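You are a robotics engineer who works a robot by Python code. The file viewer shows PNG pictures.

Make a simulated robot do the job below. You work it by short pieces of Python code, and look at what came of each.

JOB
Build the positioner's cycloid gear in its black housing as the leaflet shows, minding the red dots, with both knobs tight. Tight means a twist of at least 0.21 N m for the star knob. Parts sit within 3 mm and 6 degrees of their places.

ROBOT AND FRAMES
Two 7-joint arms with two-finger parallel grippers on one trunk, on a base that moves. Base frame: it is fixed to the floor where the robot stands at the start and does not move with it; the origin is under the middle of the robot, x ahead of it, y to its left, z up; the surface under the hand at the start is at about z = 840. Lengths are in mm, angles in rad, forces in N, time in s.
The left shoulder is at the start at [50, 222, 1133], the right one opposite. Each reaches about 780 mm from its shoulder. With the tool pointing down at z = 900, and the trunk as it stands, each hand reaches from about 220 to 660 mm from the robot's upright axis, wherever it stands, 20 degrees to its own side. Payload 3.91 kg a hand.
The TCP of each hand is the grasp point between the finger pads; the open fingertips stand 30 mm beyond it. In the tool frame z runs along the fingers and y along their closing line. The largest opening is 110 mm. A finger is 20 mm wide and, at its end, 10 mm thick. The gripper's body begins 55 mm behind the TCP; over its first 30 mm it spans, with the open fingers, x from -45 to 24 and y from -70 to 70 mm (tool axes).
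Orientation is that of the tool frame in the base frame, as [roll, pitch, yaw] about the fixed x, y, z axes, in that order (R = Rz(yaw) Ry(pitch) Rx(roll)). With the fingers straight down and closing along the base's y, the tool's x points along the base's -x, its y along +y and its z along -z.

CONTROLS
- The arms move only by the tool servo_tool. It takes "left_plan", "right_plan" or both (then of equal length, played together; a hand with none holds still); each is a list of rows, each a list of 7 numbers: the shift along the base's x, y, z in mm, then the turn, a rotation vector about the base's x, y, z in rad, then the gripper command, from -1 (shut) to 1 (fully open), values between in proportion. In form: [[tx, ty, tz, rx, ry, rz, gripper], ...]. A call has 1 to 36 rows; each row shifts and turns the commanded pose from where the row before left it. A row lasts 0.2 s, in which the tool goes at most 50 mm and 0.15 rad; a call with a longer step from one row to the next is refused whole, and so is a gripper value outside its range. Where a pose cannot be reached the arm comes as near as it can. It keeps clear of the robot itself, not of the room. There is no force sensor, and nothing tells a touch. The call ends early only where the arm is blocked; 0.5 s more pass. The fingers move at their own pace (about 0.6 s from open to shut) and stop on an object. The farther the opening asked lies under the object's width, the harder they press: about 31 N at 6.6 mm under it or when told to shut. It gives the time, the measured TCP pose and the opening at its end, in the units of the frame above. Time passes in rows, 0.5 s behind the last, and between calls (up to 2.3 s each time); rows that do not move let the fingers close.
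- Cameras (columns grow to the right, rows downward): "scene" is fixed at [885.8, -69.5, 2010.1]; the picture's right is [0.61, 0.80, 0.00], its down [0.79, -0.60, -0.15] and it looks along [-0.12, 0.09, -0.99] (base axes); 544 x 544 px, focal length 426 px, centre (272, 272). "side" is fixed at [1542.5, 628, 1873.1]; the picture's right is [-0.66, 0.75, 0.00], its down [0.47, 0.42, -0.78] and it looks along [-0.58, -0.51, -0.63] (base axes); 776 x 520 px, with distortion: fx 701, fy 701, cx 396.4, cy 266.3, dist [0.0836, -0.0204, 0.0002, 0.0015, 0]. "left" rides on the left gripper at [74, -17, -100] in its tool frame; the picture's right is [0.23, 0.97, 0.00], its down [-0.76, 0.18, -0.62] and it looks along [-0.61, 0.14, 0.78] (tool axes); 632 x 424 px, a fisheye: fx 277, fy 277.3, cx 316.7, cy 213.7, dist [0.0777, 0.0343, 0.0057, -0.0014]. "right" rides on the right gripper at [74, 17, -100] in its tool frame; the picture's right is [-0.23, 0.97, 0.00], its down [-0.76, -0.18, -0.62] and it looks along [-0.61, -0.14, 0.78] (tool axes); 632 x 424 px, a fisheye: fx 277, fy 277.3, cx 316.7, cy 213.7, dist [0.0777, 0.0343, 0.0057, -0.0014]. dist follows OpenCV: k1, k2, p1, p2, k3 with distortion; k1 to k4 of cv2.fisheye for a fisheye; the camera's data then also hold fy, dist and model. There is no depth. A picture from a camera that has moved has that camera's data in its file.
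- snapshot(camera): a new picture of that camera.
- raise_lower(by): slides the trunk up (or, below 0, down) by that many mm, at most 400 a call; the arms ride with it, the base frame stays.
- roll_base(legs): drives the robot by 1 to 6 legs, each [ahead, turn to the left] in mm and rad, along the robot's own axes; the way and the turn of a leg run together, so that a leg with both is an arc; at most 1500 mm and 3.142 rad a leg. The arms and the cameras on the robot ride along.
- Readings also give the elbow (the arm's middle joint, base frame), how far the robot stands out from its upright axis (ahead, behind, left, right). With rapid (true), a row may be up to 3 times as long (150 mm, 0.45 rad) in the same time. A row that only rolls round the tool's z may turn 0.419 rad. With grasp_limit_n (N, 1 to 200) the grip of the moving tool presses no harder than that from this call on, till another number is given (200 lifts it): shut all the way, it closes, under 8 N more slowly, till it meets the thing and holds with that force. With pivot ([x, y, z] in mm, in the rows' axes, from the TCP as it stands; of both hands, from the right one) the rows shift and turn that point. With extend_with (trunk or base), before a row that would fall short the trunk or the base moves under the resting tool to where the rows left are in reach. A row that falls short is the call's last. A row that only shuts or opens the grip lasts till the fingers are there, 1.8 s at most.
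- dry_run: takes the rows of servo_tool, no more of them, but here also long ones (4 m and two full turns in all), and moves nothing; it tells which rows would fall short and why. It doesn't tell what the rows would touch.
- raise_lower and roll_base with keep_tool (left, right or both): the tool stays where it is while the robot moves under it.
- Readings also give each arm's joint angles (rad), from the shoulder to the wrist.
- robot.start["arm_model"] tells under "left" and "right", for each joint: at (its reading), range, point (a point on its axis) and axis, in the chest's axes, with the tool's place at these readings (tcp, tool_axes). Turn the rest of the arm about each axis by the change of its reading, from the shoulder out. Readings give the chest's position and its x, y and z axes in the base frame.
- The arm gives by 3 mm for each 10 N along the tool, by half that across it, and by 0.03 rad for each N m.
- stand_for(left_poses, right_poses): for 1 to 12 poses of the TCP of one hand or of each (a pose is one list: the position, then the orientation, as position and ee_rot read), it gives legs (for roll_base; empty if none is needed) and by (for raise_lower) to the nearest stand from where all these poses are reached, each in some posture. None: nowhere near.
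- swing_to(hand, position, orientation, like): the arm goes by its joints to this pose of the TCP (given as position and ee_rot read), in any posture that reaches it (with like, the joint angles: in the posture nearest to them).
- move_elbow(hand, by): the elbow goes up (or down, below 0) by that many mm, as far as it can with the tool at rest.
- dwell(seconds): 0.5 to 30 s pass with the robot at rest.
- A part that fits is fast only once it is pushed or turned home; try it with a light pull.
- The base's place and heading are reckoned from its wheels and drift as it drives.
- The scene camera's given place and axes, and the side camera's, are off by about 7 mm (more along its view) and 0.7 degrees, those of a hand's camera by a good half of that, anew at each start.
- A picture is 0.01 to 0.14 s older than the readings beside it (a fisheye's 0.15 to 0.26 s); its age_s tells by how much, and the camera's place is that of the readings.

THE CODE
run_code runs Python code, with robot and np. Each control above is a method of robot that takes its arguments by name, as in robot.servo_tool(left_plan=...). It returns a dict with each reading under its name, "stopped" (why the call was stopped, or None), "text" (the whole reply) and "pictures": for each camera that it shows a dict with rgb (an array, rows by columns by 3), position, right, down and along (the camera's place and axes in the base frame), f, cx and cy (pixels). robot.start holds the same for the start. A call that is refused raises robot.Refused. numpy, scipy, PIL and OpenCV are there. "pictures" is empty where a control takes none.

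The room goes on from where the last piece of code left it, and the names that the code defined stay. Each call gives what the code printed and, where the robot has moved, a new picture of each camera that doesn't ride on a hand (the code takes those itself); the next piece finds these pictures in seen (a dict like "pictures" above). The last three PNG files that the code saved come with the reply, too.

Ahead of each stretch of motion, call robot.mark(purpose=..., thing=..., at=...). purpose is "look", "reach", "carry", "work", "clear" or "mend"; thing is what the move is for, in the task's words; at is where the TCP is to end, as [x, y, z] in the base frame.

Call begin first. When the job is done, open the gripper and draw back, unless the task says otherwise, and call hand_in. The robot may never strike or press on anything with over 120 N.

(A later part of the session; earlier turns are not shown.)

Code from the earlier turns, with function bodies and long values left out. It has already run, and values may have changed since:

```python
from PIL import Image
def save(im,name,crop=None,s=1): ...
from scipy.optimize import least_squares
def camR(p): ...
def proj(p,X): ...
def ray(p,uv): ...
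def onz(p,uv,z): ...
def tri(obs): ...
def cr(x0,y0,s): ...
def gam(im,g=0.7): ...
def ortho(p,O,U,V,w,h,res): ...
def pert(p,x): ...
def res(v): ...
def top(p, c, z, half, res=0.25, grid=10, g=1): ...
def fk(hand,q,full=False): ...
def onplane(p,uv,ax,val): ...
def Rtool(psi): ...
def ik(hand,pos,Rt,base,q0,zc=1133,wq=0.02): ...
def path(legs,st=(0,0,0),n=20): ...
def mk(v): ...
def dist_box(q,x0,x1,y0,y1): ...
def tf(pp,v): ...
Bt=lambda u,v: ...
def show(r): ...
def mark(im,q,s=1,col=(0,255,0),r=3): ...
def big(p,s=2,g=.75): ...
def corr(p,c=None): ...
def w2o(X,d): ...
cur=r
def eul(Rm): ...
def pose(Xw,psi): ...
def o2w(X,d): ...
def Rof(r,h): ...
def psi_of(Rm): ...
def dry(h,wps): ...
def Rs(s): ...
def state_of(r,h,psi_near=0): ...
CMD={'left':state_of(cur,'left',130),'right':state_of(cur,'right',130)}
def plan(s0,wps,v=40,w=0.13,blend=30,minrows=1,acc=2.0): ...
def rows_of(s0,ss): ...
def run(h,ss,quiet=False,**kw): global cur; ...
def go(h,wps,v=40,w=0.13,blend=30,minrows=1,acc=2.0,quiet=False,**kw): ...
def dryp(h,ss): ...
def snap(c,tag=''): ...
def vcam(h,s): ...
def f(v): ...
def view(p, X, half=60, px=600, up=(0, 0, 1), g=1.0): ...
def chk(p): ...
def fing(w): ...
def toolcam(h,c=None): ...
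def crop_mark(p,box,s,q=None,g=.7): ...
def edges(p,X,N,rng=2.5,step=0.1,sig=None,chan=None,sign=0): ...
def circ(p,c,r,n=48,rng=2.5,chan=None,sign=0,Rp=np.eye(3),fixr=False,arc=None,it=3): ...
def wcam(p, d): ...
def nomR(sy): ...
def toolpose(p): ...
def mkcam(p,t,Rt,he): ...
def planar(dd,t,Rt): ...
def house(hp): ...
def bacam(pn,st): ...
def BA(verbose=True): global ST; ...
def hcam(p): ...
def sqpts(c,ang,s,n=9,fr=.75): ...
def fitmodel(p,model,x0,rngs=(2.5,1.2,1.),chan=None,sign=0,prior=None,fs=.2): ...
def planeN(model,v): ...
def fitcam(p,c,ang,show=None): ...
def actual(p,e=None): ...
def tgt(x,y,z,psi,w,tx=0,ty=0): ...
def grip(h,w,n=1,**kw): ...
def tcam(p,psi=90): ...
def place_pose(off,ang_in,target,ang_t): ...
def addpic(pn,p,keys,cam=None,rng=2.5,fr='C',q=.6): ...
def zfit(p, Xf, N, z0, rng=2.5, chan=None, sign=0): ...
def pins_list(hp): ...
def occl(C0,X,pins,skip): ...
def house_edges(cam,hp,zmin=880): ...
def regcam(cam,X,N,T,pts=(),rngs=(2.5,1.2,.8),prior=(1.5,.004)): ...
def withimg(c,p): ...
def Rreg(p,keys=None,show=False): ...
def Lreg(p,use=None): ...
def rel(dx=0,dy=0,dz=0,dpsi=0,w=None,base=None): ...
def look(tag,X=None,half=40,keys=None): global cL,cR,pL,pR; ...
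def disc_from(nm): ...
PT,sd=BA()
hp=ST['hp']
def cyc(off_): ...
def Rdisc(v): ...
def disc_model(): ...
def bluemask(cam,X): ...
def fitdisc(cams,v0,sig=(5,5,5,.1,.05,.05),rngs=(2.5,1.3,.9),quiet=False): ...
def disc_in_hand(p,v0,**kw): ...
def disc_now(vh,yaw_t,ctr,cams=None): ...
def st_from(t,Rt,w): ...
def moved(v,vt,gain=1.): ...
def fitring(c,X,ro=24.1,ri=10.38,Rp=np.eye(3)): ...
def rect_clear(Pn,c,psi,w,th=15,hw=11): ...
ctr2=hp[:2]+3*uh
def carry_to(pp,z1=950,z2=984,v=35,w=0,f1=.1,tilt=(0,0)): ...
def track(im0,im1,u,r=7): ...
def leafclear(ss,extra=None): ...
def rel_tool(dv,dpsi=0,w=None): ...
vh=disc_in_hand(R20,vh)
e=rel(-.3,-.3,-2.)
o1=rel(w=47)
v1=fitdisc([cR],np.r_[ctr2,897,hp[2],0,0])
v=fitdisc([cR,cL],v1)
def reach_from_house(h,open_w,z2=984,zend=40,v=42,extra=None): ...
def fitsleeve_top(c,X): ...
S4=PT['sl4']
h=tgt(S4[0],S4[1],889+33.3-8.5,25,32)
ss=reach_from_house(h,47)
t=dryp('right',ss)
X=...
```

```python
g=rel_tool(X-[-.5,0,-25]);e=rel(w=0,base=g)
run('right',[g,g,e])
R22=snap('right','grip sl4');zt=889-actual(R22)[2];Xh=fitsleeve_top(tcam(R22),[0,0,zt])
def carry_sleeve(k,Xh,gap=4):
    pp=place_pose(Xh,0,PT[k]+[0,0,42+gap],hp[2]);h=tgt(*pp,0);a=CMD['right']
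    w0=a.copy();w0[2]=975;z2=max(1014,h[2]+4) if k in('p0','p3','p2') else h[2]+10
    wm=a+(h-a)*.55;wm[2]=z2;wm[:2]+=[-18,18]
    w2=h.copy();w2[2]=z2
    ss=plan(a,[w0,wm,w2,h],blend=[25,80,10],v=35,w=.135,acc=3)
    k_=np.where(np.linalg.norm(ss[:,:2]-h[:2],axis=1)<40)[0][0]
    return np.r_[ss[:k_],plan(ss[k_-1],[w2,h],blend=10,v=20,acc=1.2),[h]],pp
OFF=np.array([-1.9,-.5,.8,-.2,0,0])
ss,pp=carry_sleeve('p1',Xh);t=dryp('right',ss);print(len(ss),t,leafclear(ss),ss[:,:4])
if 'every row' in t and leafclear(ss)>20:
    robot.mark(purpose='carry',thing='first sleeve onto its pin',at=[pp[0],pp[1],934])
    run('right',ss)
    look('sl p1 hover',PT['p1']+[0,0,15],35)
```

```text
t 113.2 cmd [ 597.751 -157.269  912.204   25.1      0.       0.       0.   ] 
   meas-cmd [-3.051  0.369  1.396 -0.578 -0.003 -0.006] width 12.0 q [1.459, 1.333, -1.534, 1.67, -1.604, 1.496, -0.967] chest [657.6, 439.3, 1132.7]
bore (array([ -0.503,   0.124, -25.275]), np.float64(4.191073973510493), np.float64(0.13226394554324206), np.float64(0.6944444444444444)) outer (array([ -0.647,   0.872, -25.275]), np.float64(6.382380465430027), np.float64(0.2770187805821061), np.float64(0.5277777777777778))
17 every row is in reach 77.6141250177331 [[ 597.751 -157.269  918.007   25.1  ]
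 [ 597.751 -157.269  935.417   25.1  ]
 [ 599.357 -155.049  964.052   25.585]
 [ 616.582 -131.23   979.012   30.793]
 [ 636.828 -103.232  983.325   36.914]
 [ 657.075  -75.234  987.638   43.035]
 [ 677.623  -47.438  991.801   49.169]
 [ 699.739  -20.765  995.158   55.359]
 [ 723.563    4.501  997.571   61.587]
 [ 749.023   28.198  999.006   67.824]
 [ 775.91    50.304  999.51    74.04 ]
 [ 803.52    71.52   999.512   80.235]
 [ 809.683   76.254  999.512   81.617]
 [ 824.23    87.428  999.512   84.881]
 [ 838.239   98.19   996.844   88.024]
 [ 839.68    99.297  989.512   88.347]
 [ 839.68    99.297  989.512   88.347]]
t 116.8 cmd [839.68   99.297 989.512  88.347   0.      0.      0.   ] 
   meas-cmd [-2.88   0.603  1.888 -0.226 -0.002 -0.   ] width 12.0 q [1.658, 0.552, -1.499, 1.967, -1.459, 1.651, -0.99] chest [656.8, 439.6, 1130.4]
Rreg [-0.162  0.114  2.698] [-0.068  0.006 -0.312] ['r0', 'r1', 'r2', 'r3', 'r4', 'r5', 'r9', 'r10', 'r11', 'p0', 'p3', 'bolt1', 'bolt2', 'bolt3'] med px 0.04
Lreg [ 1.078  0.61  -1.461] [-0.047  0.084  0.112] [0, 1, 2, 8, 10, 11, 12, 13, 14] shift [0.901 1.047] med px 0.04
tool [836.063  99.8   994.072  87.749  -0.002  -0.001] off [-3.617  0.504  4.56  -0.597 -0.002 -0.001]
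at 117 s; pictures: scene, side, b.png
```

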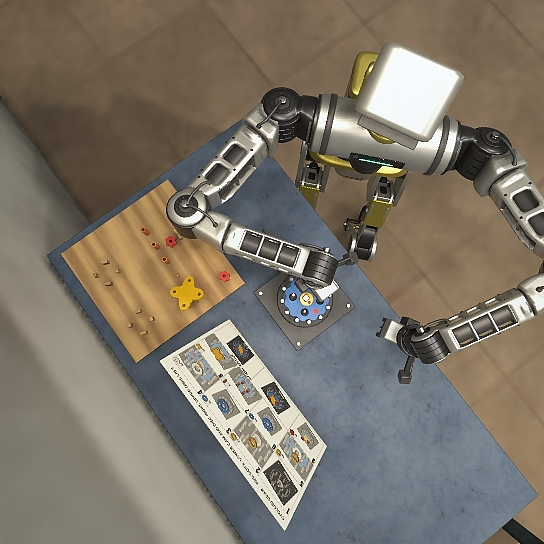

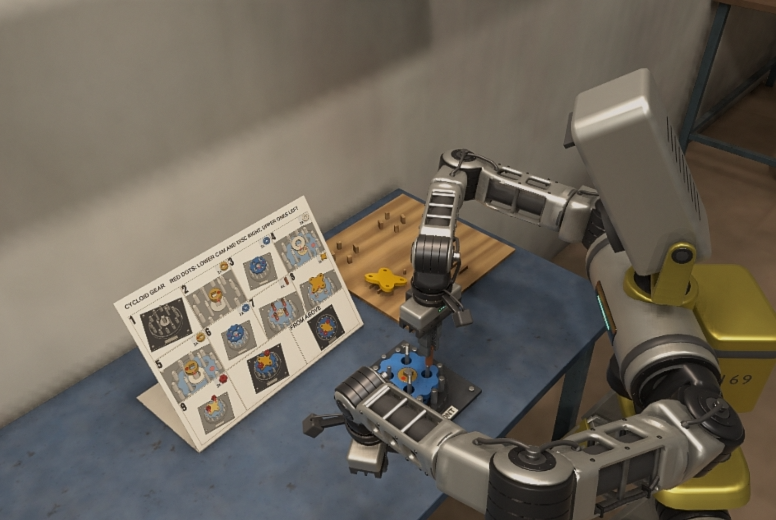

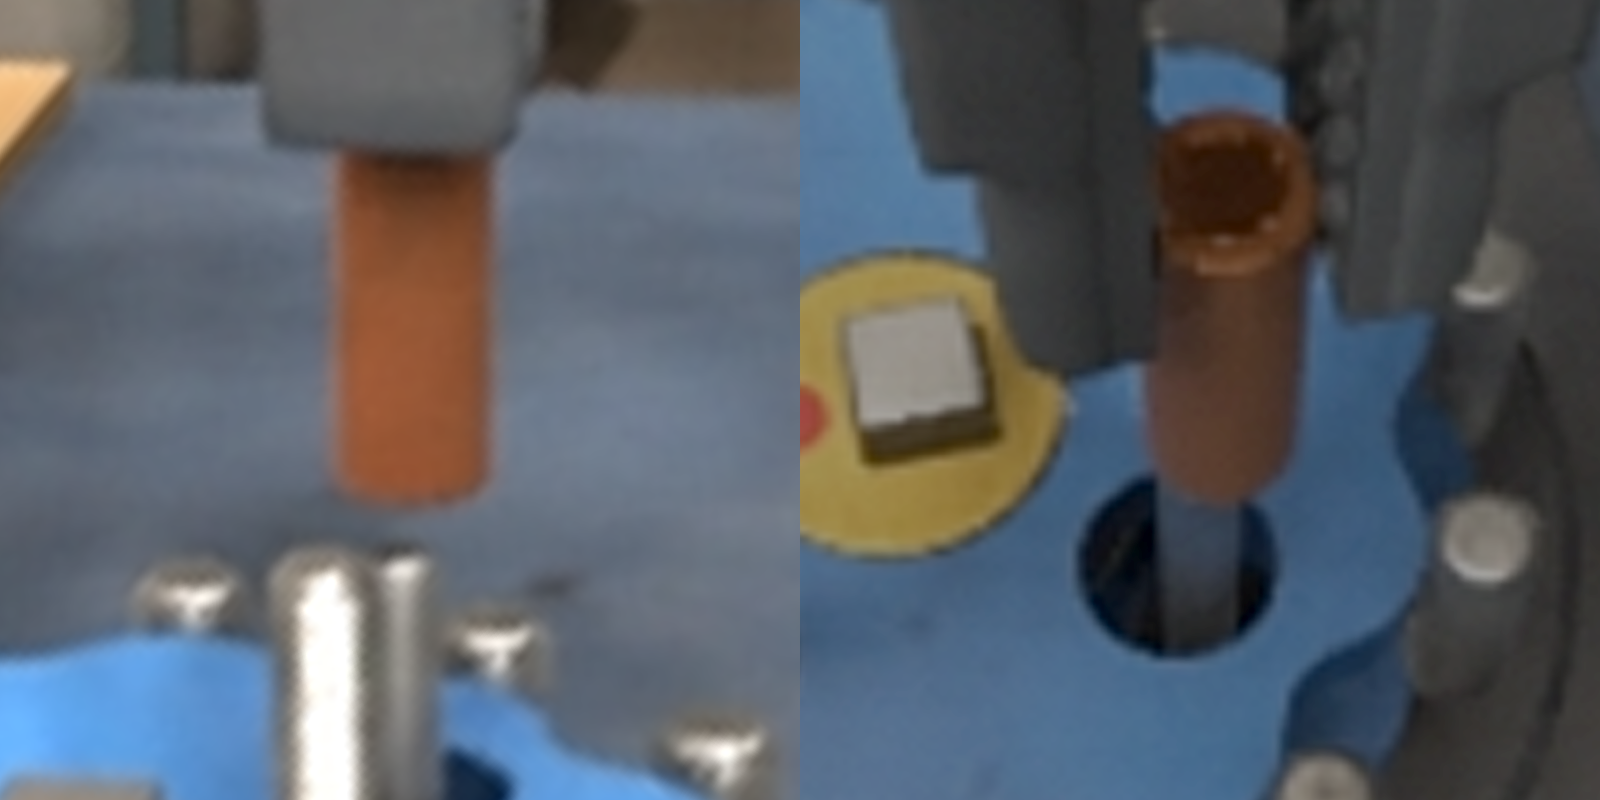

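```python
def settle():
    global cur
    r=robot.dwell(seconds=0.5);cur={k:v for k,v in r.items() if k!='pictures'}
def fitcyl(cams,x0,r=6.7,Ln=42,vis=(4,24)):
    """x: bottom centre xyz + lean (dx/dz,dy/dz). Side lines and lower arc, by the orange edge."""
    x=np.array(x0,float)
    def geo(x,c,rr):
        ax=np.array([x[3],x[4],1.]);ax/=np.linalg.norm(ax);X=[];N=[];T=[]
        for h_ in np.arange(1.5,vis[1],1.5):
            P0=x[:3]+ax*h_;dv=P0-c['position'];n=np.cross(dv,ax);n/=np.linalg.norm(n)
            for sg in(-1,1):X.append(P0+sg*rr*n);N.append(sg*n);T.append(ax)
        dv=x[:3]-c['position'];n=np.cross(dv,ax);n/=np.linalg.norm(n);m=np.cross(n,ax);m*=-np.sign(m@dv)
        for a in np.radians(np.linspace(-45,45,9)):
            e=np.cos(a)*m+np.sin(a)*n;X.append(x[:3]+(rr-.25)*e+ax*.15);N.append(-ax);T.append(np.cross(ax,e))
        return np.array(X),np.array(N),np.array(T)
    x=np.r_[x,r]
    for rg in(3.5,1.5,1.):
        ob=[]
        for c in cams:
            X,N,T=geo(x,c,x[5]);off,st,q=edges(c,X,N,rg,chan=(1,0,-1),sign=-1);ob.append((c,st>2.5,q))
        def f(w):
            rs=[]
            for c,ok,q in ob:
                X,N,T=geo(w,c,w[5]);a=proj(c,X);t=proj(c,X+T*.5)-a;t/=np.linalg.norm(t,axis=1,keepdims=True);dq=q-a;rs.append(((dq[:,0]*t[:,1]-dq[:,1]*t[:,0])/.3)[ok])
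            return np.concatenate(rs+[w[3:5]/.03,[(w[5]-r)/.3]])
        s=least_squares(f,x,loss='cauchy',x_scale='jac');x=s.x
    print('cyl',x,'n',[int(o[1].sum()) for o in ob],'med px %.2f'%(np.median(np.abs(s.fun))*.3));return x,geo
def sleeve_err(k,tag):
    im1,v1,im2,v2=look(tag,PT[k]+[0,0,10],30);ts=cR['tool']
    x,geo=fitcyl([cR,cL],np.r_[ts[:3]+Xh-[0,0,42],0,0])
    mark(im1,proj(v1,geo(x,cL,x[5])[0]),r=1.2);mark(im2,proj(v2,geo(x,cR,x[5])[0]),r=1.2)
    for im,v_,c in((im1,v1,cL),(im2,v2,cR)):
        n=np.cross(PT[k]-c['position'],[0,0,1]);n/=np.linalg.norm(n);mark(im,proj(v_,[PT[k]+sg*4*n-[0,0,z] for sg in(-1,1) for z in(1,5,10,15)]),r=1.5,col=(255,255,0))
    Image.fromarray(np.hstack([im1,im2])).save('b.png')
    print('err',x[:3]-PT[k],'lean deg',np.degrees(x[3:5]),'rel TCP',x[:3]-ts[:3]);return x
p0_=snap('right');print('same picture',np.abs(p0_['rgb'].astype(int)-pR['rgb']).mean(),p0_['age_s']);print(Rreg(p0_)['tool'])
settle();x=sleeve_err('p1','sl p1 hover')
```

```text
same picture 1.6816609943475838 0.235
Rreg [-0.169  0.103  2.693] [-0.066  0.005 -0.309] ['r0', 'r1', 'r2', 'r3', 'r4', 'r5', 'r9', 'r10', 'r11', 'p0', 'p3', 'bolt1', 'bolt2', 'bolt3'] med px 0.04
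[836.063  99.791 994.064  87.753  -0.002  -0.001]
Rreg [-0.314  0.585 -1.506] [ 0.001  0.011 -0.017] ['r0', 'r1', 'r2', 'r3', 'r4', 'r5', 'r10', 'r11', 'p0', 'p3', 'bolt1', 'bolt2', 'bolt3'] med px 0.08
Lreg [ 0.935  0.454 -1.396] [-0.049  0.087  0.108] [0, 1, 2, 8, 10, 11, 12, 13, 14] shift [0.53  1.012] med px 0.07
tool [836.509 100.191 990.02   88.023  -0.001  -0.001] off [-3.171  0.894  0.508 -0.323 -0.001 -0.001]
cyl [835.942  99.932 923.208  -0.003  -0.002   6.809] n [36, 39] med px 0.05
err [-1.34   0.995  4.171] lean deg [-0.157 -0.089] rel TCP [ -0.567  -0.259 -66.812]
at 117 s; pictures: scene, side, b.png
```

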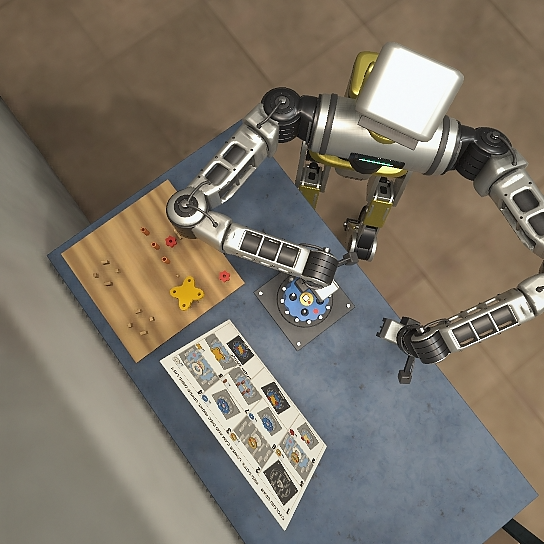

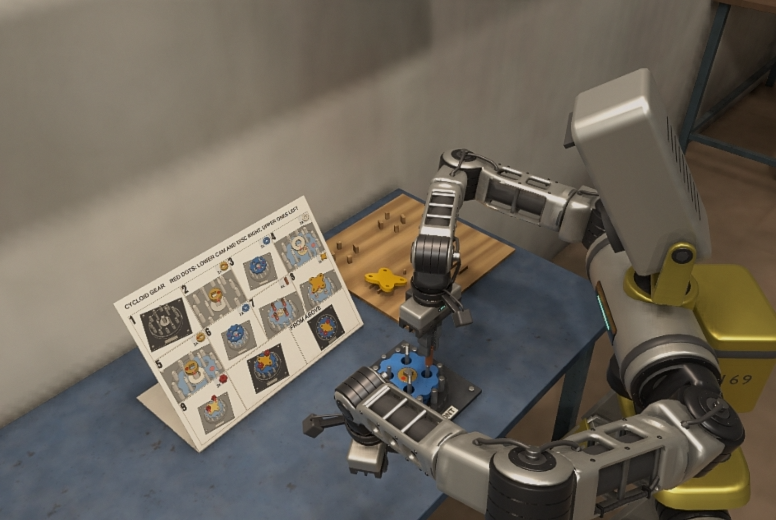

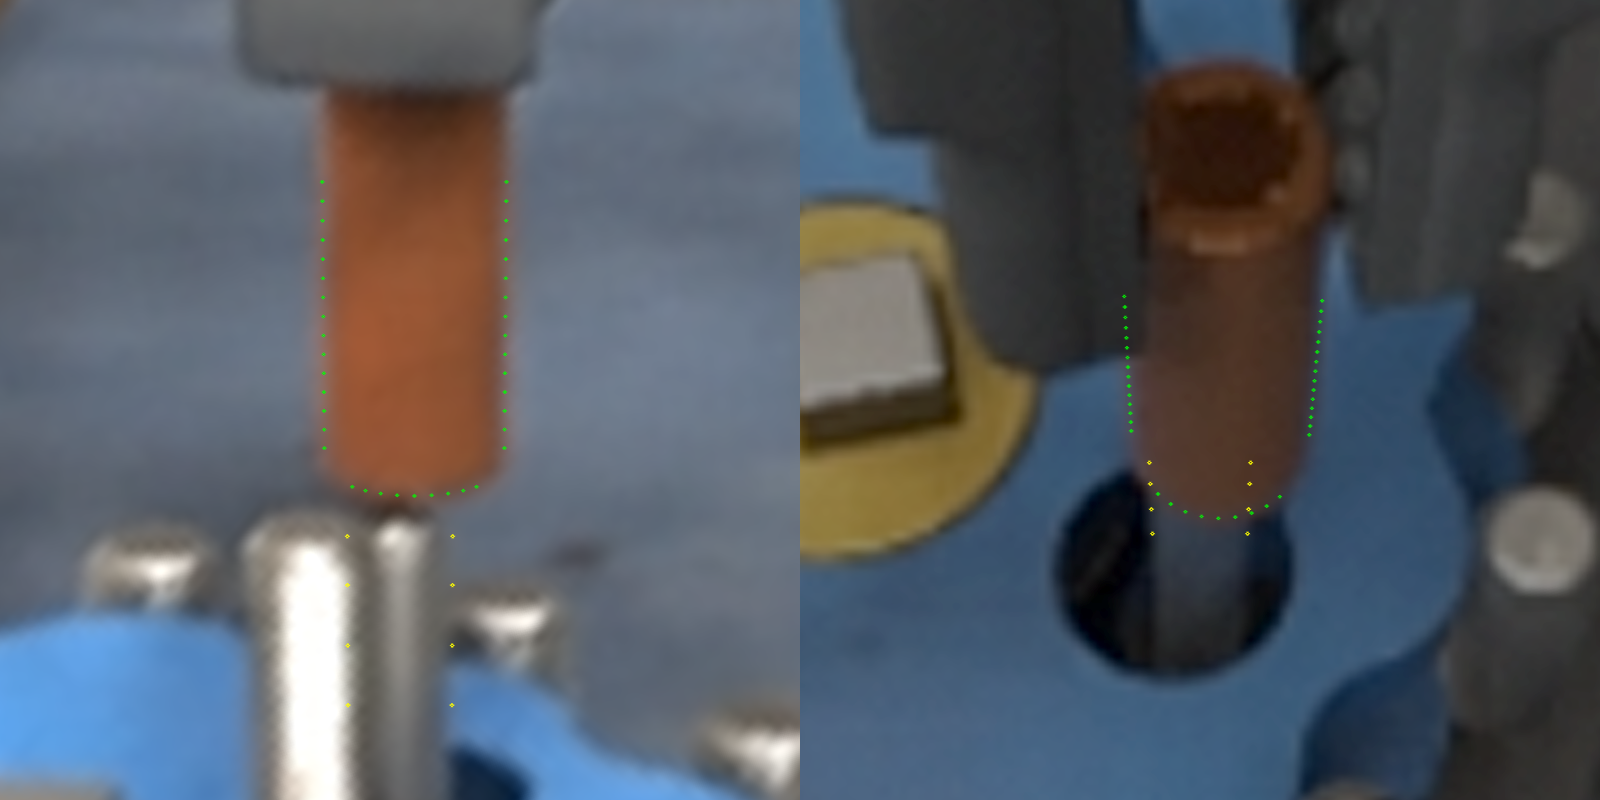

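```python
def start_on(err,depth=4.5,gain=1.):
    s1_=rel(-err[0]*gain,-err[1]*gain,-1.0);tot=err[2]+depth
    run('right',[s1_,rel(dz=-(err[2]-2.),base=s1_),rel(dz=-(err[2]+.5),base=s1_),rel(dz=-(tot-1),base=s1_)]);settle()
start_on(x[:3]-PT['p1']);x=sleeve_err('p1','sl p1 start')
```

```text
t 118.3 cmd [841.02   98.301 980.841  88.347   0.      0.      0.   ] 
   meas-cmd [-3.82  -0.301  1.459 -0.34  -0.002 -0.002] width 12.0 q [1.642, 0.552, -1.51, 1.963, -1.478, 1.639, -0.993] chest [656.9, 439.7, 1130.4]
Rreg [ 1.066  0.156 -0.447] [ 0.042 -0.101 -0.063] ['r0', 'r1', 'r2', 'r3', 'r4', 'r5', 'r6', 'r10', 'r11', 'p0', 'p3', 'bolt1', 'bolt2', 'bolt3'] med px 0.11
Lreg [ 1.018  0.528 -1.359] [-0.056  0.086  0.121] [0, 1, 2, 8, 10, 11, 12, 13, 14] shift [0.512 1.021] med px 0.08
tool [837.806  99.024 982.192  88.031  -0.002  -0.002] off [-3.214  0.723  1.351 -0.316 -0.002 -0.002]
cyl [837.364  98.693 915.18   -0.006  -0.001   6.818] n [37, 35] med px 0.06
err [ 0.082 -0.244 -3.857] lean deg [-0.359 -0.033] rel TCP [ -0.442  -0.332 -67.013]
at 119 s; pictures: scene, side, b.png
```

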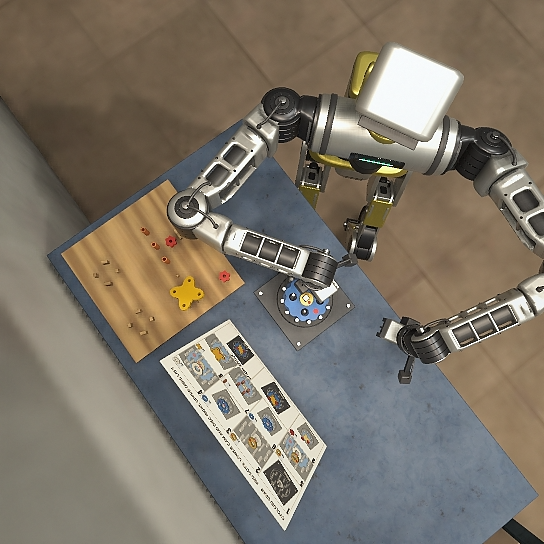

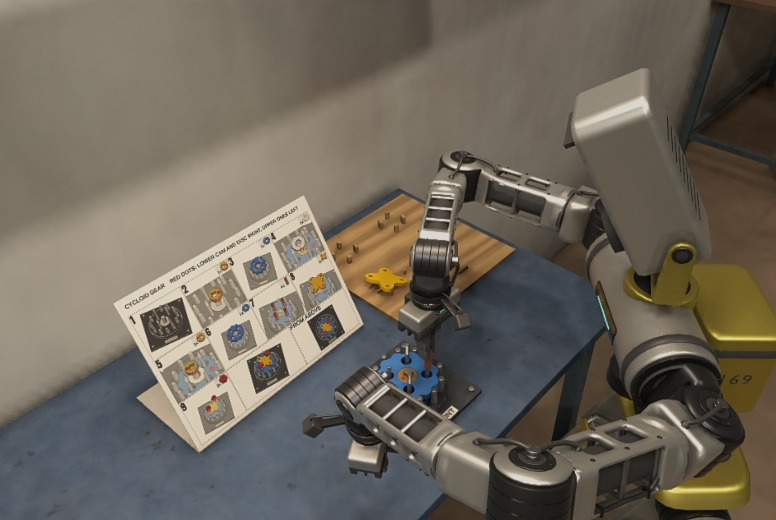

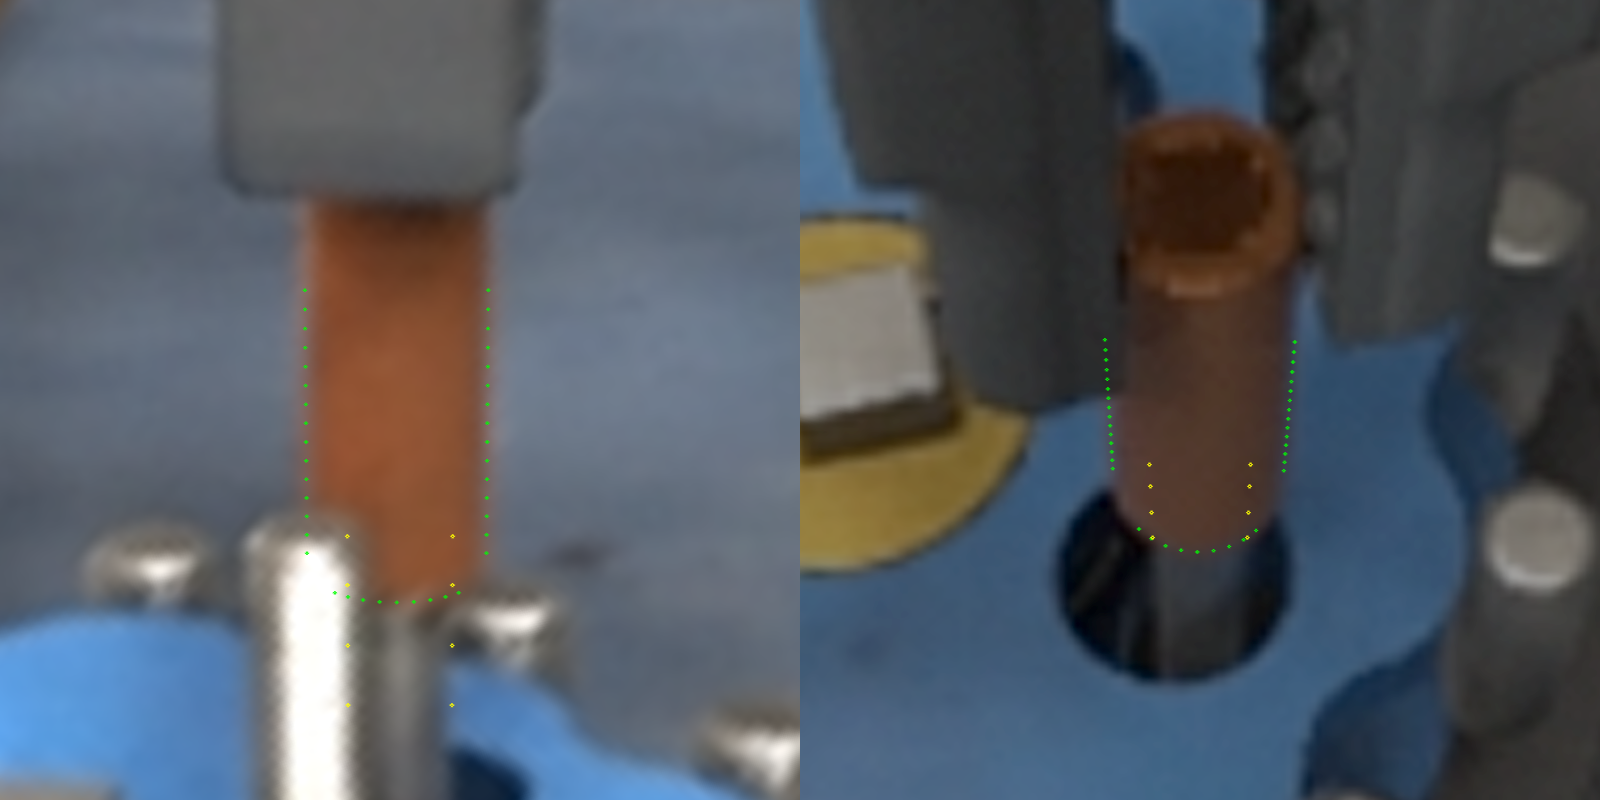

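```python
def slide_down(zb_now,stages=(893,877,864.5),lim=3.3):
    z0=CMD['right'][2]-zb_now
    for i,zb in enumerate(stages):
        e=rel();e[2]=z0+zb
        m=go('right',[e],v=9,acc=1,quiet=True);lag=m[2]-e[2];print('bottom target',zb,'lag',round(lag,1),'xy',(m-e)[:2])
        if lag>lim+1.3 and i<len(stages)-1: return False
    return True
ok=slide_down(x[2]);settle()
def sleeve_top(k):
    im1,v1,im2,v2=look('sl down',PT[k]*[1,1,0]+[0,0,905],30);ts=cR['tool'];print('top z by hand',ts[2]+Xh[2],'bottom',ts[2]-67)
sleeve_top('p1')
```

```text
bottom target 893 lag 0.5 xy [-3.92   0.999]
bottom target 877 lag 1.1 xy [-3.82   1.299]
bottom target 864.5 lag 3.4 xy [-4.22  -0.601]
Rreg [ 1.27  -0.383 -1.049] [ 0.027 -0.143 -0.022] ['r0', 'r1', 'r2', 'r3', 'r4', 'r5', 'r11', 'p3', 'bolt1', 'bolt2', 'bolt3'] med px 0.04
Lreg [ 0.436  0.932 -1.195] [-0.094  0.06   0.119] [0, 1, 2, 7, 8, 9, 10, 11, 12, 13, 14] shift [0.655 0.592] med px 0.06
tool [837.886  98.444 933.053  88.022   0.001  -0.002] off [-3.134  0.143  2.891 -0.324  0.001 -0.002]
top z by hand 907.7771702051465 bottom 866.0526069799738
at 122 s; pictures: scene, side, b.png
```

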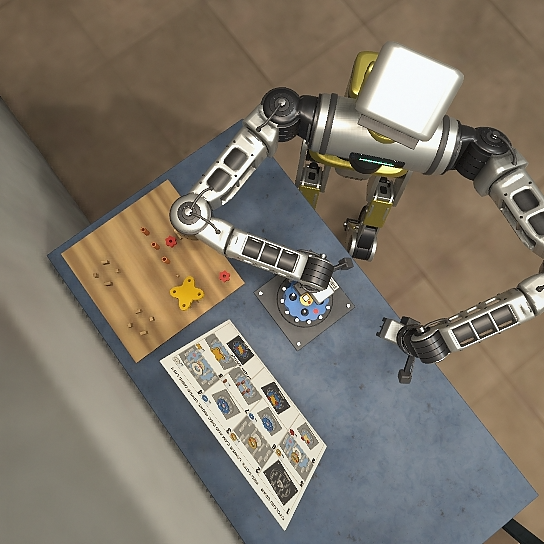

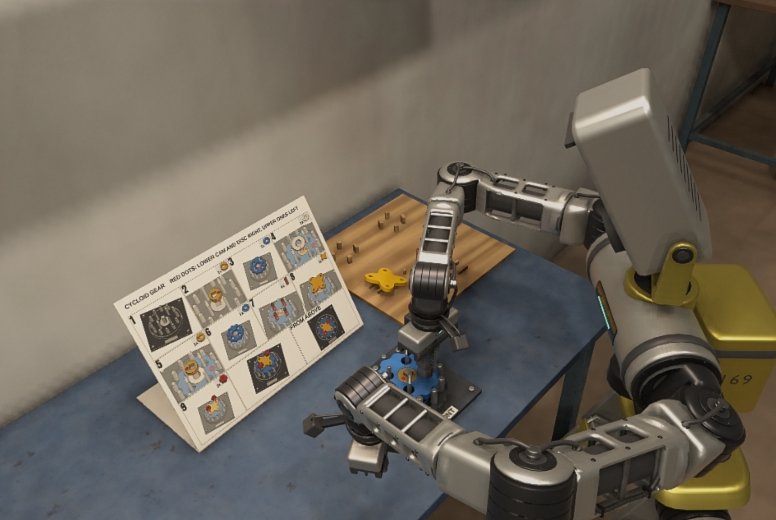

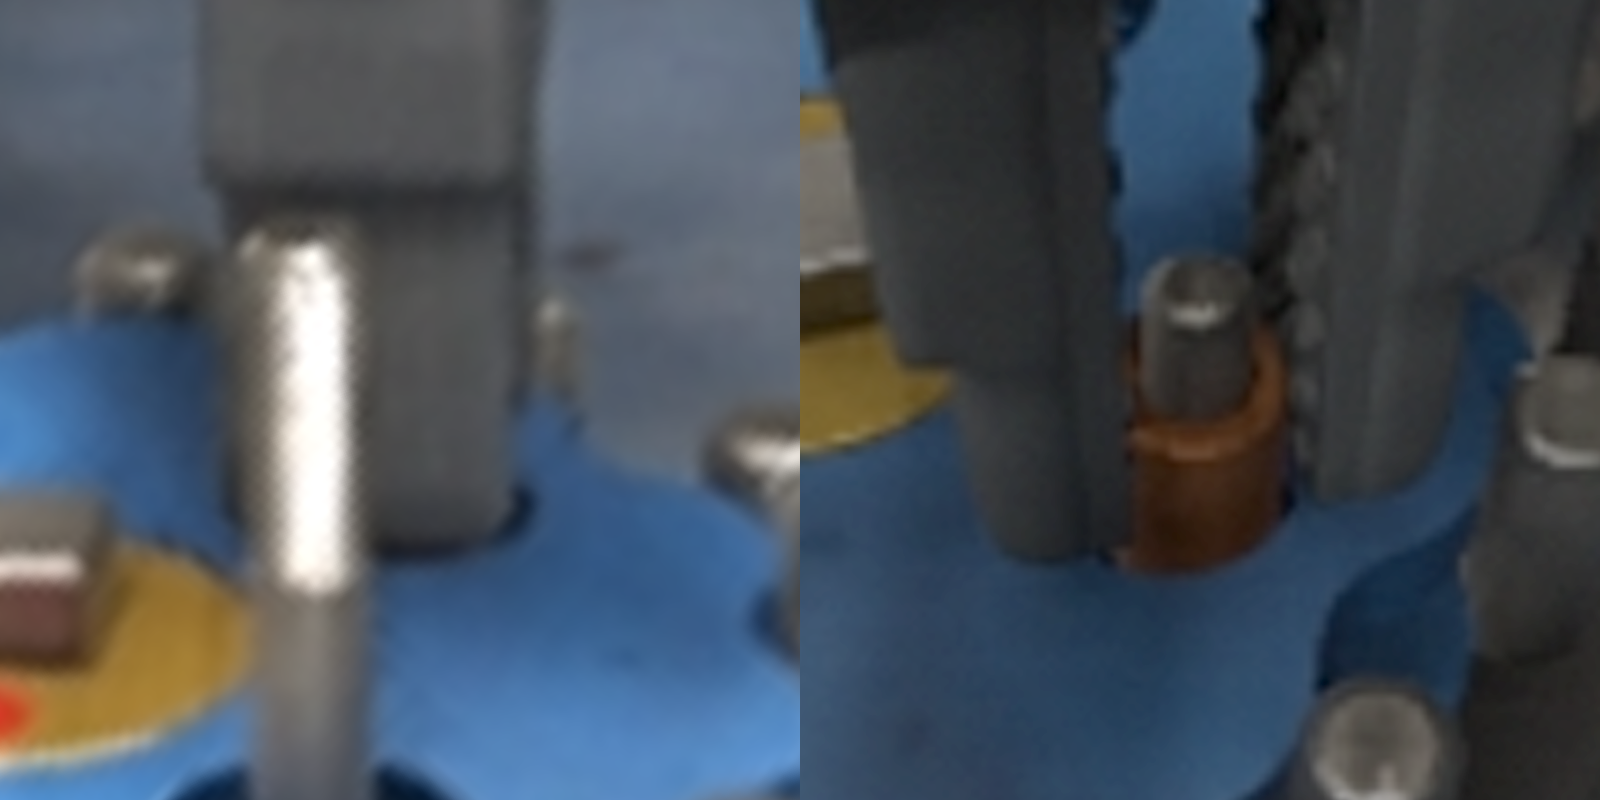

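```python
def fetch_sleeve(sk,thing):
    global OFF,Xh
    OFF=np.array([-2.6,0,1.2,-.3,0,0])
    Sx=PT[sk];h=tgt(Sx[0],Sx[1],889+25.3,25,32)
    o1=rel(dz=1.5,w=19.5);CMD_=CMD['right'].copy();CMD['right']=o1.copy()
    ss=reach_from_house(h,19.5);CMD['right']=CMD_;ss=np.r_[[o1,o1],ss[:-1]]
    t=dryp('right',ss);print(len(ss),t,leafclear(ss));assert 'every row' in t and leafclear(ss)>20
    robot.mark(purpose='reach',thing=thing,at=[Sx[0],Sx[1],914.3])
    run('right',ss);settle()
    p=snap('right','at '+sk);X=fitsleeve_top(tcam(p),[0,0,889-actual(p)[2]]);Image.fromarray(big(p)).save('a.png')
    assert np.abs(X[:2]).max()<5 and -29<X[2]<-22,X
    g=rel_tool(X-[-.5,0,-25.3]);e=rel(w=0,base=g)
    m=run('right',[g,g,e]);assert 10<m[6]<14.5,m
    p=snap('right','grip '+sk);Xh=fitsleeve_top(tcam(p),[0,0,889-actual(p)[2]])
def bring_sleeve(k,thing):
    global OFF
    OFF=np.array([-2.6,.3,.8,-.3,0,0])
    ss,pp=carry_sleeve(k,Xh);ss=ss[:-1];t=dryp('right',ss);print(len(ss),t,leafclear(ss));assert 'every row' in t and leafclear(ss)>20
    robot.mark(purpose='carry',thing=thing+' onto its pin',at=[pp[0],pp[1],933])
    m=run('right',ss);settle();assert 10<m[6]<14.5,m
    return sleeve_err(k,'hover '+k)
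fetch_sleeve('sl3','second sleeve');x=bring_sleeve('p2','second sleeve')
```

```text
18 every row is in reach 109.38421667274937
t 126.3 cmd [ 547.622 -154.94   913.1     25.3      0.       0.      32.   ] 
   meas-cmd [-5.022  0.04   1.3   -0.262  0.    -0.007] width 31.9 q [1.421, 1.473, -1.506, 1.705, -1.593, 1.484, -1.079] chest [656.5, 439.7, 1132.9]
bore (array([  0.366,   1.403, -25.108]), np.float64(4.27984352858647), np.float64(0.06081149985170585), np.float64(0.9166666666666666)) outer (array([  0.45 ,   2.148, -25.108]), np.float64(6.324995347261302), np.float64(0.1470320453956167), np.float64(0.6666666666666666))
t 127.7 cmd [ 549.26  -155.123  913.292   25.3      0.       0.       0.   ] 
   meas-cmd [-3.36  -0.877  0.508 -0.262  0.    -0.007] width 12.2 q [1.422, 1.464, -1.504, 1.702, -1.593, 1.489, -1.075] chest [656.6, 439.6, 1132.9]
bore (array([ -0.342,  -0.336, -25.45 ]), np.float64(4.318944711669037), np.float64(0.1430667093943808), np.float64(0.75)) outer (array([ -0.752,   0.522, -25.45 ]), np.float64(6.385396341853648), np.float64(0.28882411034198563), np.float64(0.6111111111111112))
16 every row is in reach 118.99627840270443
t 131.3 cmd [ 838.607   48.661 1009.398   88.447    0.       0.       0.   ] 
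   meas-cmd [-1.807  1.139  1.102 -0.268 -0.005 -0.004] width 12.2 q [1.676, 0.613, -1.468, 1.843, -1.45, 1.702, -1.169] chest [657.3, 439.5, 1130.9]
Rreg [ 0.457 -0.051 -0.145] [ 0.021 -0.039  0.006] ['r0', 'r1', 'r2', 'r3', 'r4', 'r5', 'r6', 'r9', 'r10', 'r11', 'p0', 'p1', 'p3', 'bolt1', 'bolt3', 'bolt4'] med px 0.08
Lreg [ 0.856  0.766 -1.481] [-0.101  0.084  0.128] [0, 1, 2, 8, 9, 10, 11, 12, 13, 14] shift [0.74  0.992] med px 0.04
tool [ 836.42    49.085 1010.474   88.089   -0.005   -0.005] off [-2.187  0.423  1.076 -0.357 -0.005 -0.005]
cyl [836.728  47.924 941.966  -0.069   0.016   6.104] n [37, 32] med px 0.16
err [ 1.074 -0.712  3.218] lean deg [-3.962  0.94 ] rel TCP [  0.308  -1.161 -68.508]
at 132 s; pictures: scene, side, a.png, b.png
```

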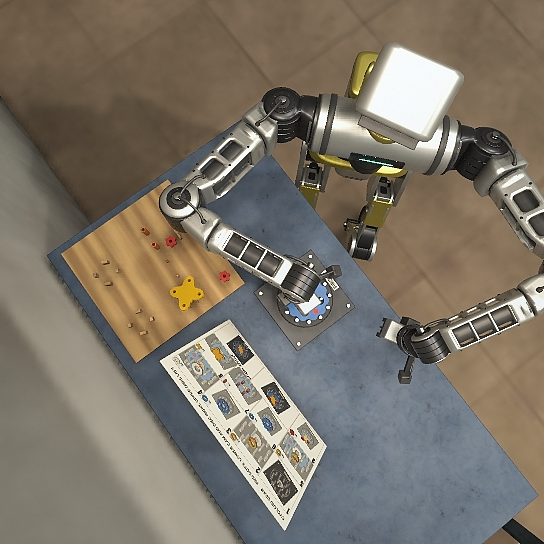

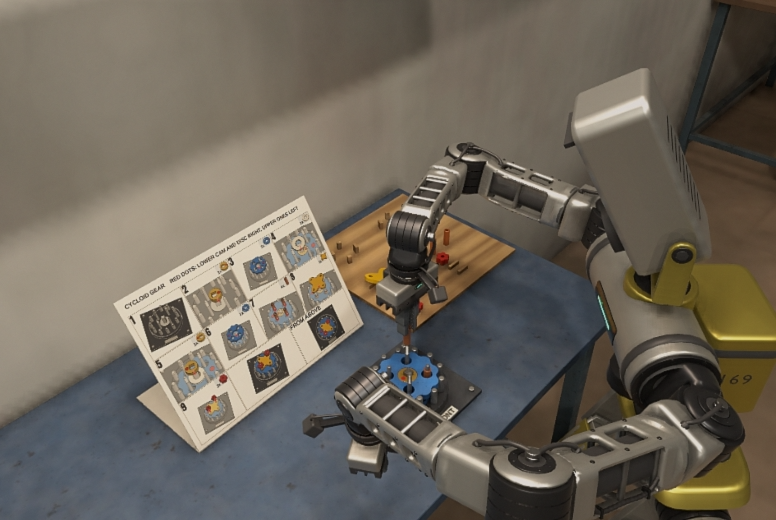

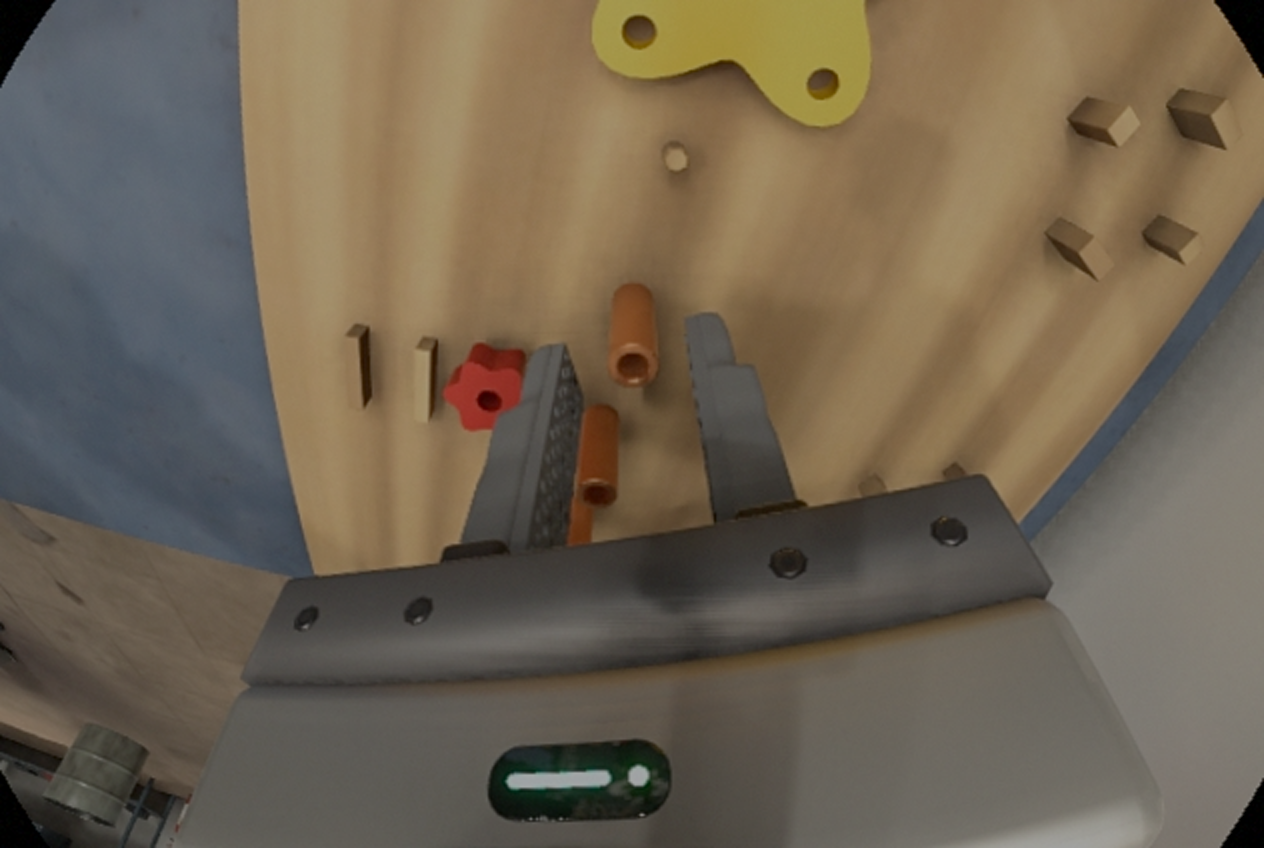

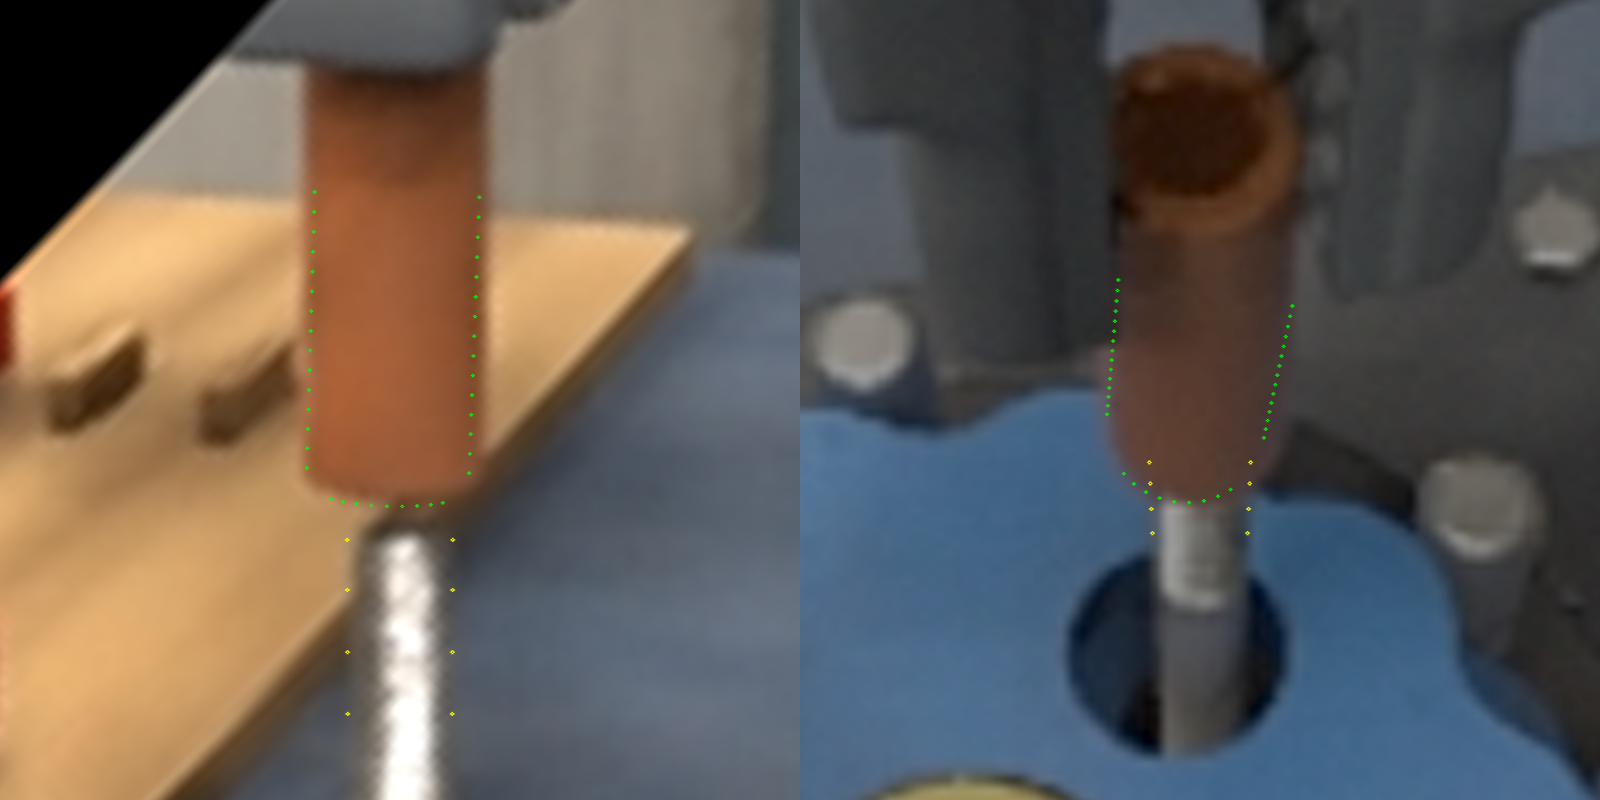

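```python
def fitcyl(cams,x0,r=6.8,vis=(1.5,24),arc=True,chan=None,sign=0,rngs=(2.5,1.2,.9),lean=.01,zs=2):
    x=np.array(x0,float);x00=x.copy()
    def geo(x,c,rr):
        ax=np.array([x[3],x[4],1.]);ax/=np.linalg.norm(ax);X=[];N=[];T=[]
        for h_ in np.arange(vis[0],vis[1],1.):
            P0=x[:3]+ax*h_;dv=P0-c['position'];n=np.cross(dv,ax);n/=np.linalg.norm(n)
            for sg in(-1,1):X.append(P0+sg*rr*n);N.append(sg*n);T.append(ax)
        dv=x[:3]-c['position'];n=np.cross(dv,ax);n/=np.linalg.norm(n);m=np.cross(n,ax);m*=-np.sign(m@dv)
        if arc:
            for a in np.radians(np.linspace(-60,60,13)):
                e=np.cos(a)*m+np.sin(a)*n;X.append(x[:3]+(rr-.25)*e+ax*.15);N.append(-ax);T.append(np.cross(ax,e))
        return np.array(X),np.array(N),np.array(T)
    x=np.r_[x,r]
    for rg in rngs:
        ob=[]
        for c in cams:
            X,N,T=geo(x,c,x[5]);off,st,q=edges(c,X,N,rg,chan=chan,sign=sign);ob.append((c,st>2.5,q))
        def f(w):
            rs=[]
            for c,ok,q in ob:
                X,N,T=geo(w,c,w[5]);a=proj(c,X);t=proj(c,X+T*.5)-a;t/=np.linalg.norm(t,axis=1,keepdims=True);dq=q-a;rs.append(((dq[:,0]*t[:,1]-dq[:,1]*t[:,0])/.3)[ok])
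            rr=np.concatenate(rs);rr=np.sign(rr)*np.sqrt(np.log1p(rr**2))
            return np.concatenate([rr,w[3:5]/lean,[(w[5]-r)/.1,(w[2]-x00[2])/zs]])
        s=least_squares(f,x,x_scale='jac');x=s.x
    print('cyl',x,'n',[int(o[1].sum()) for o in ob],'med px %.2f'%(np.median(np.abs(s.fun))*.3));return x,geo
def sleeve_err(k,tag=None):
    if tag: look(tag,PT[k]+[0,0,10],30)
    im1,v1=view(cL,PT[k]+[0,0,8],25,800);im2,v2=view(cR,PT[k]+[0,0,8],25,800,g=.6);ts=cR['tool']
    x,geo=fitcyl([cR,cL],np.r_[ts[:3]+Xh-[0,0,41.6],0,0])
    mark(im1,proj(v1,geo(x,cL,x[5])[0]),r=1.2);mark(im2,proj(v2,geo(x,cR,x[5])[0]),r=1.2)
    for im,v_,c in((im1,v1,cL),(im2,v2,cR)):
        n=np.cross(PT[k]-c['position'],[0,0,1]);n/=np.linalg.norm(n);mark(im,proj(v_,[PT[k]+sg*4*n-[0,0,z] for sg in(-1,1) for z in range(1,30,3)]),r=1.5,col=(255,255,0))
    Image.fromarray(np.hstack([im1,im2])).save('b.png')
    print('err',x[:3]-PT[k],'lean deg',np.degrees(x[3:5]),'rel TCP',x[:3]-ts[:3]);return x
x=sleeve_err('p2')
```

```text
cyl [835.813  48.224 942.78    0.001   0.006   6.788] n [56, 58] med px 0.13
err [ 0.159 -0.413  4.032] lean deg [0.07  0.333] rel TCP [ -0.607  -0.861 -67.694]
at 132 s; pictures: b.png
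```

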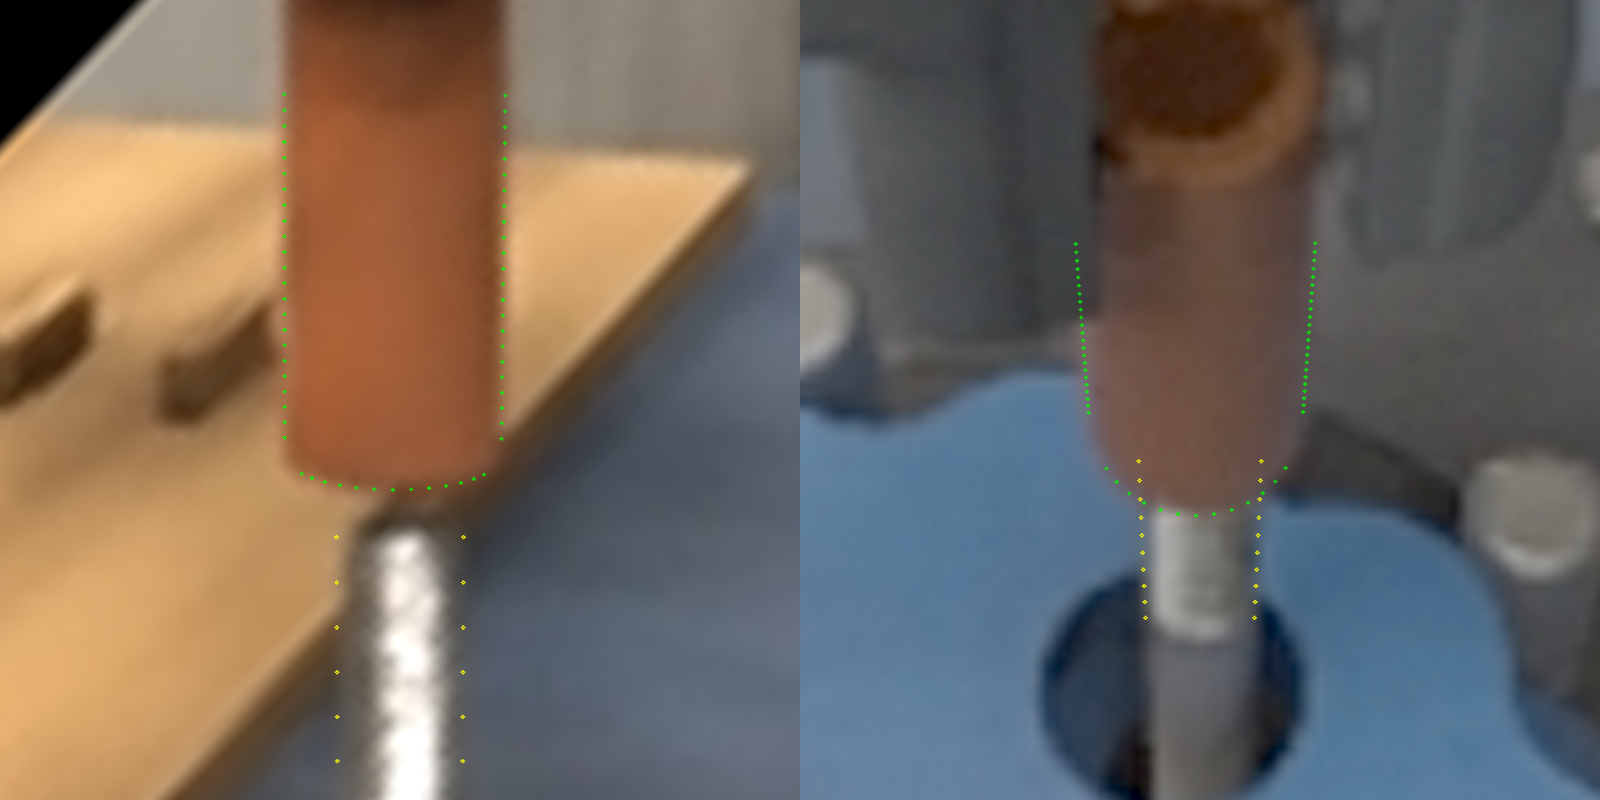

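```python
def insert_sleeve(k,err):
    zb=PT[k][2]+err[2];z0=CMD['right'][2]-zb
    s1_=rel(-err[0],-err[1],-1.0)
    m=run('right',[s1_,rel(dz=-(err[2]-2.),base=s1_),rel(dz=-(err[2]+.5),base=s1_),rel(dz=-(err[2]+4.5),base=s1_)],quiet=True)
    lag=m[2]-CMD['right'][2];print('start lag',lag)
    ok=lag<4.2 and slide_down(CMD['right'][2]-z0,((911,) if k in('p0','p2') else ())+(892,876,864))
    settle();sleeve_top(k);return ok
print(insert_sleeve('p2',np.r_[.2,-.6,4.]))
```

```text
start lag -0.4981410872443348
bottom target 911 lag 0.5 xy [-3.207 -0.461]
bottom target 892 lag 0.5 xy [-2.607 -0.061]
bottom target 876 lag 1.0 xy [-2.907  0.139]
bottom target 864 lag 4.0 xy [-4.007 -0.761]
Rreg [ 0.807  0.193 -1.498] [-0.002 -0.011 -0.109] ['r0', 'r1', 'r4', 'r5', 'r6', 'r9', 'r10', 'r11', 'p0', 'p1', 'p3', 'bolt1', 'bolt3'] med px 0.16
Lreg [ 0.811  1.04  -1.467] [-0.133  0.075  0.138] [0, 1, 2, 8, 9, 10, 11, 12, 13, 14] shift [0.872 0.926] med px 0.04
tool [835.388  49.242 933.95   87.989   0.002  -0.007] off [-3.018 -0.019  3.3   -0.458  0.002 -0.007]
top z by hand 908.5002472582221 bottom 866.9503279751219
True
at 138 s; pictures: scene, side, b.png
```

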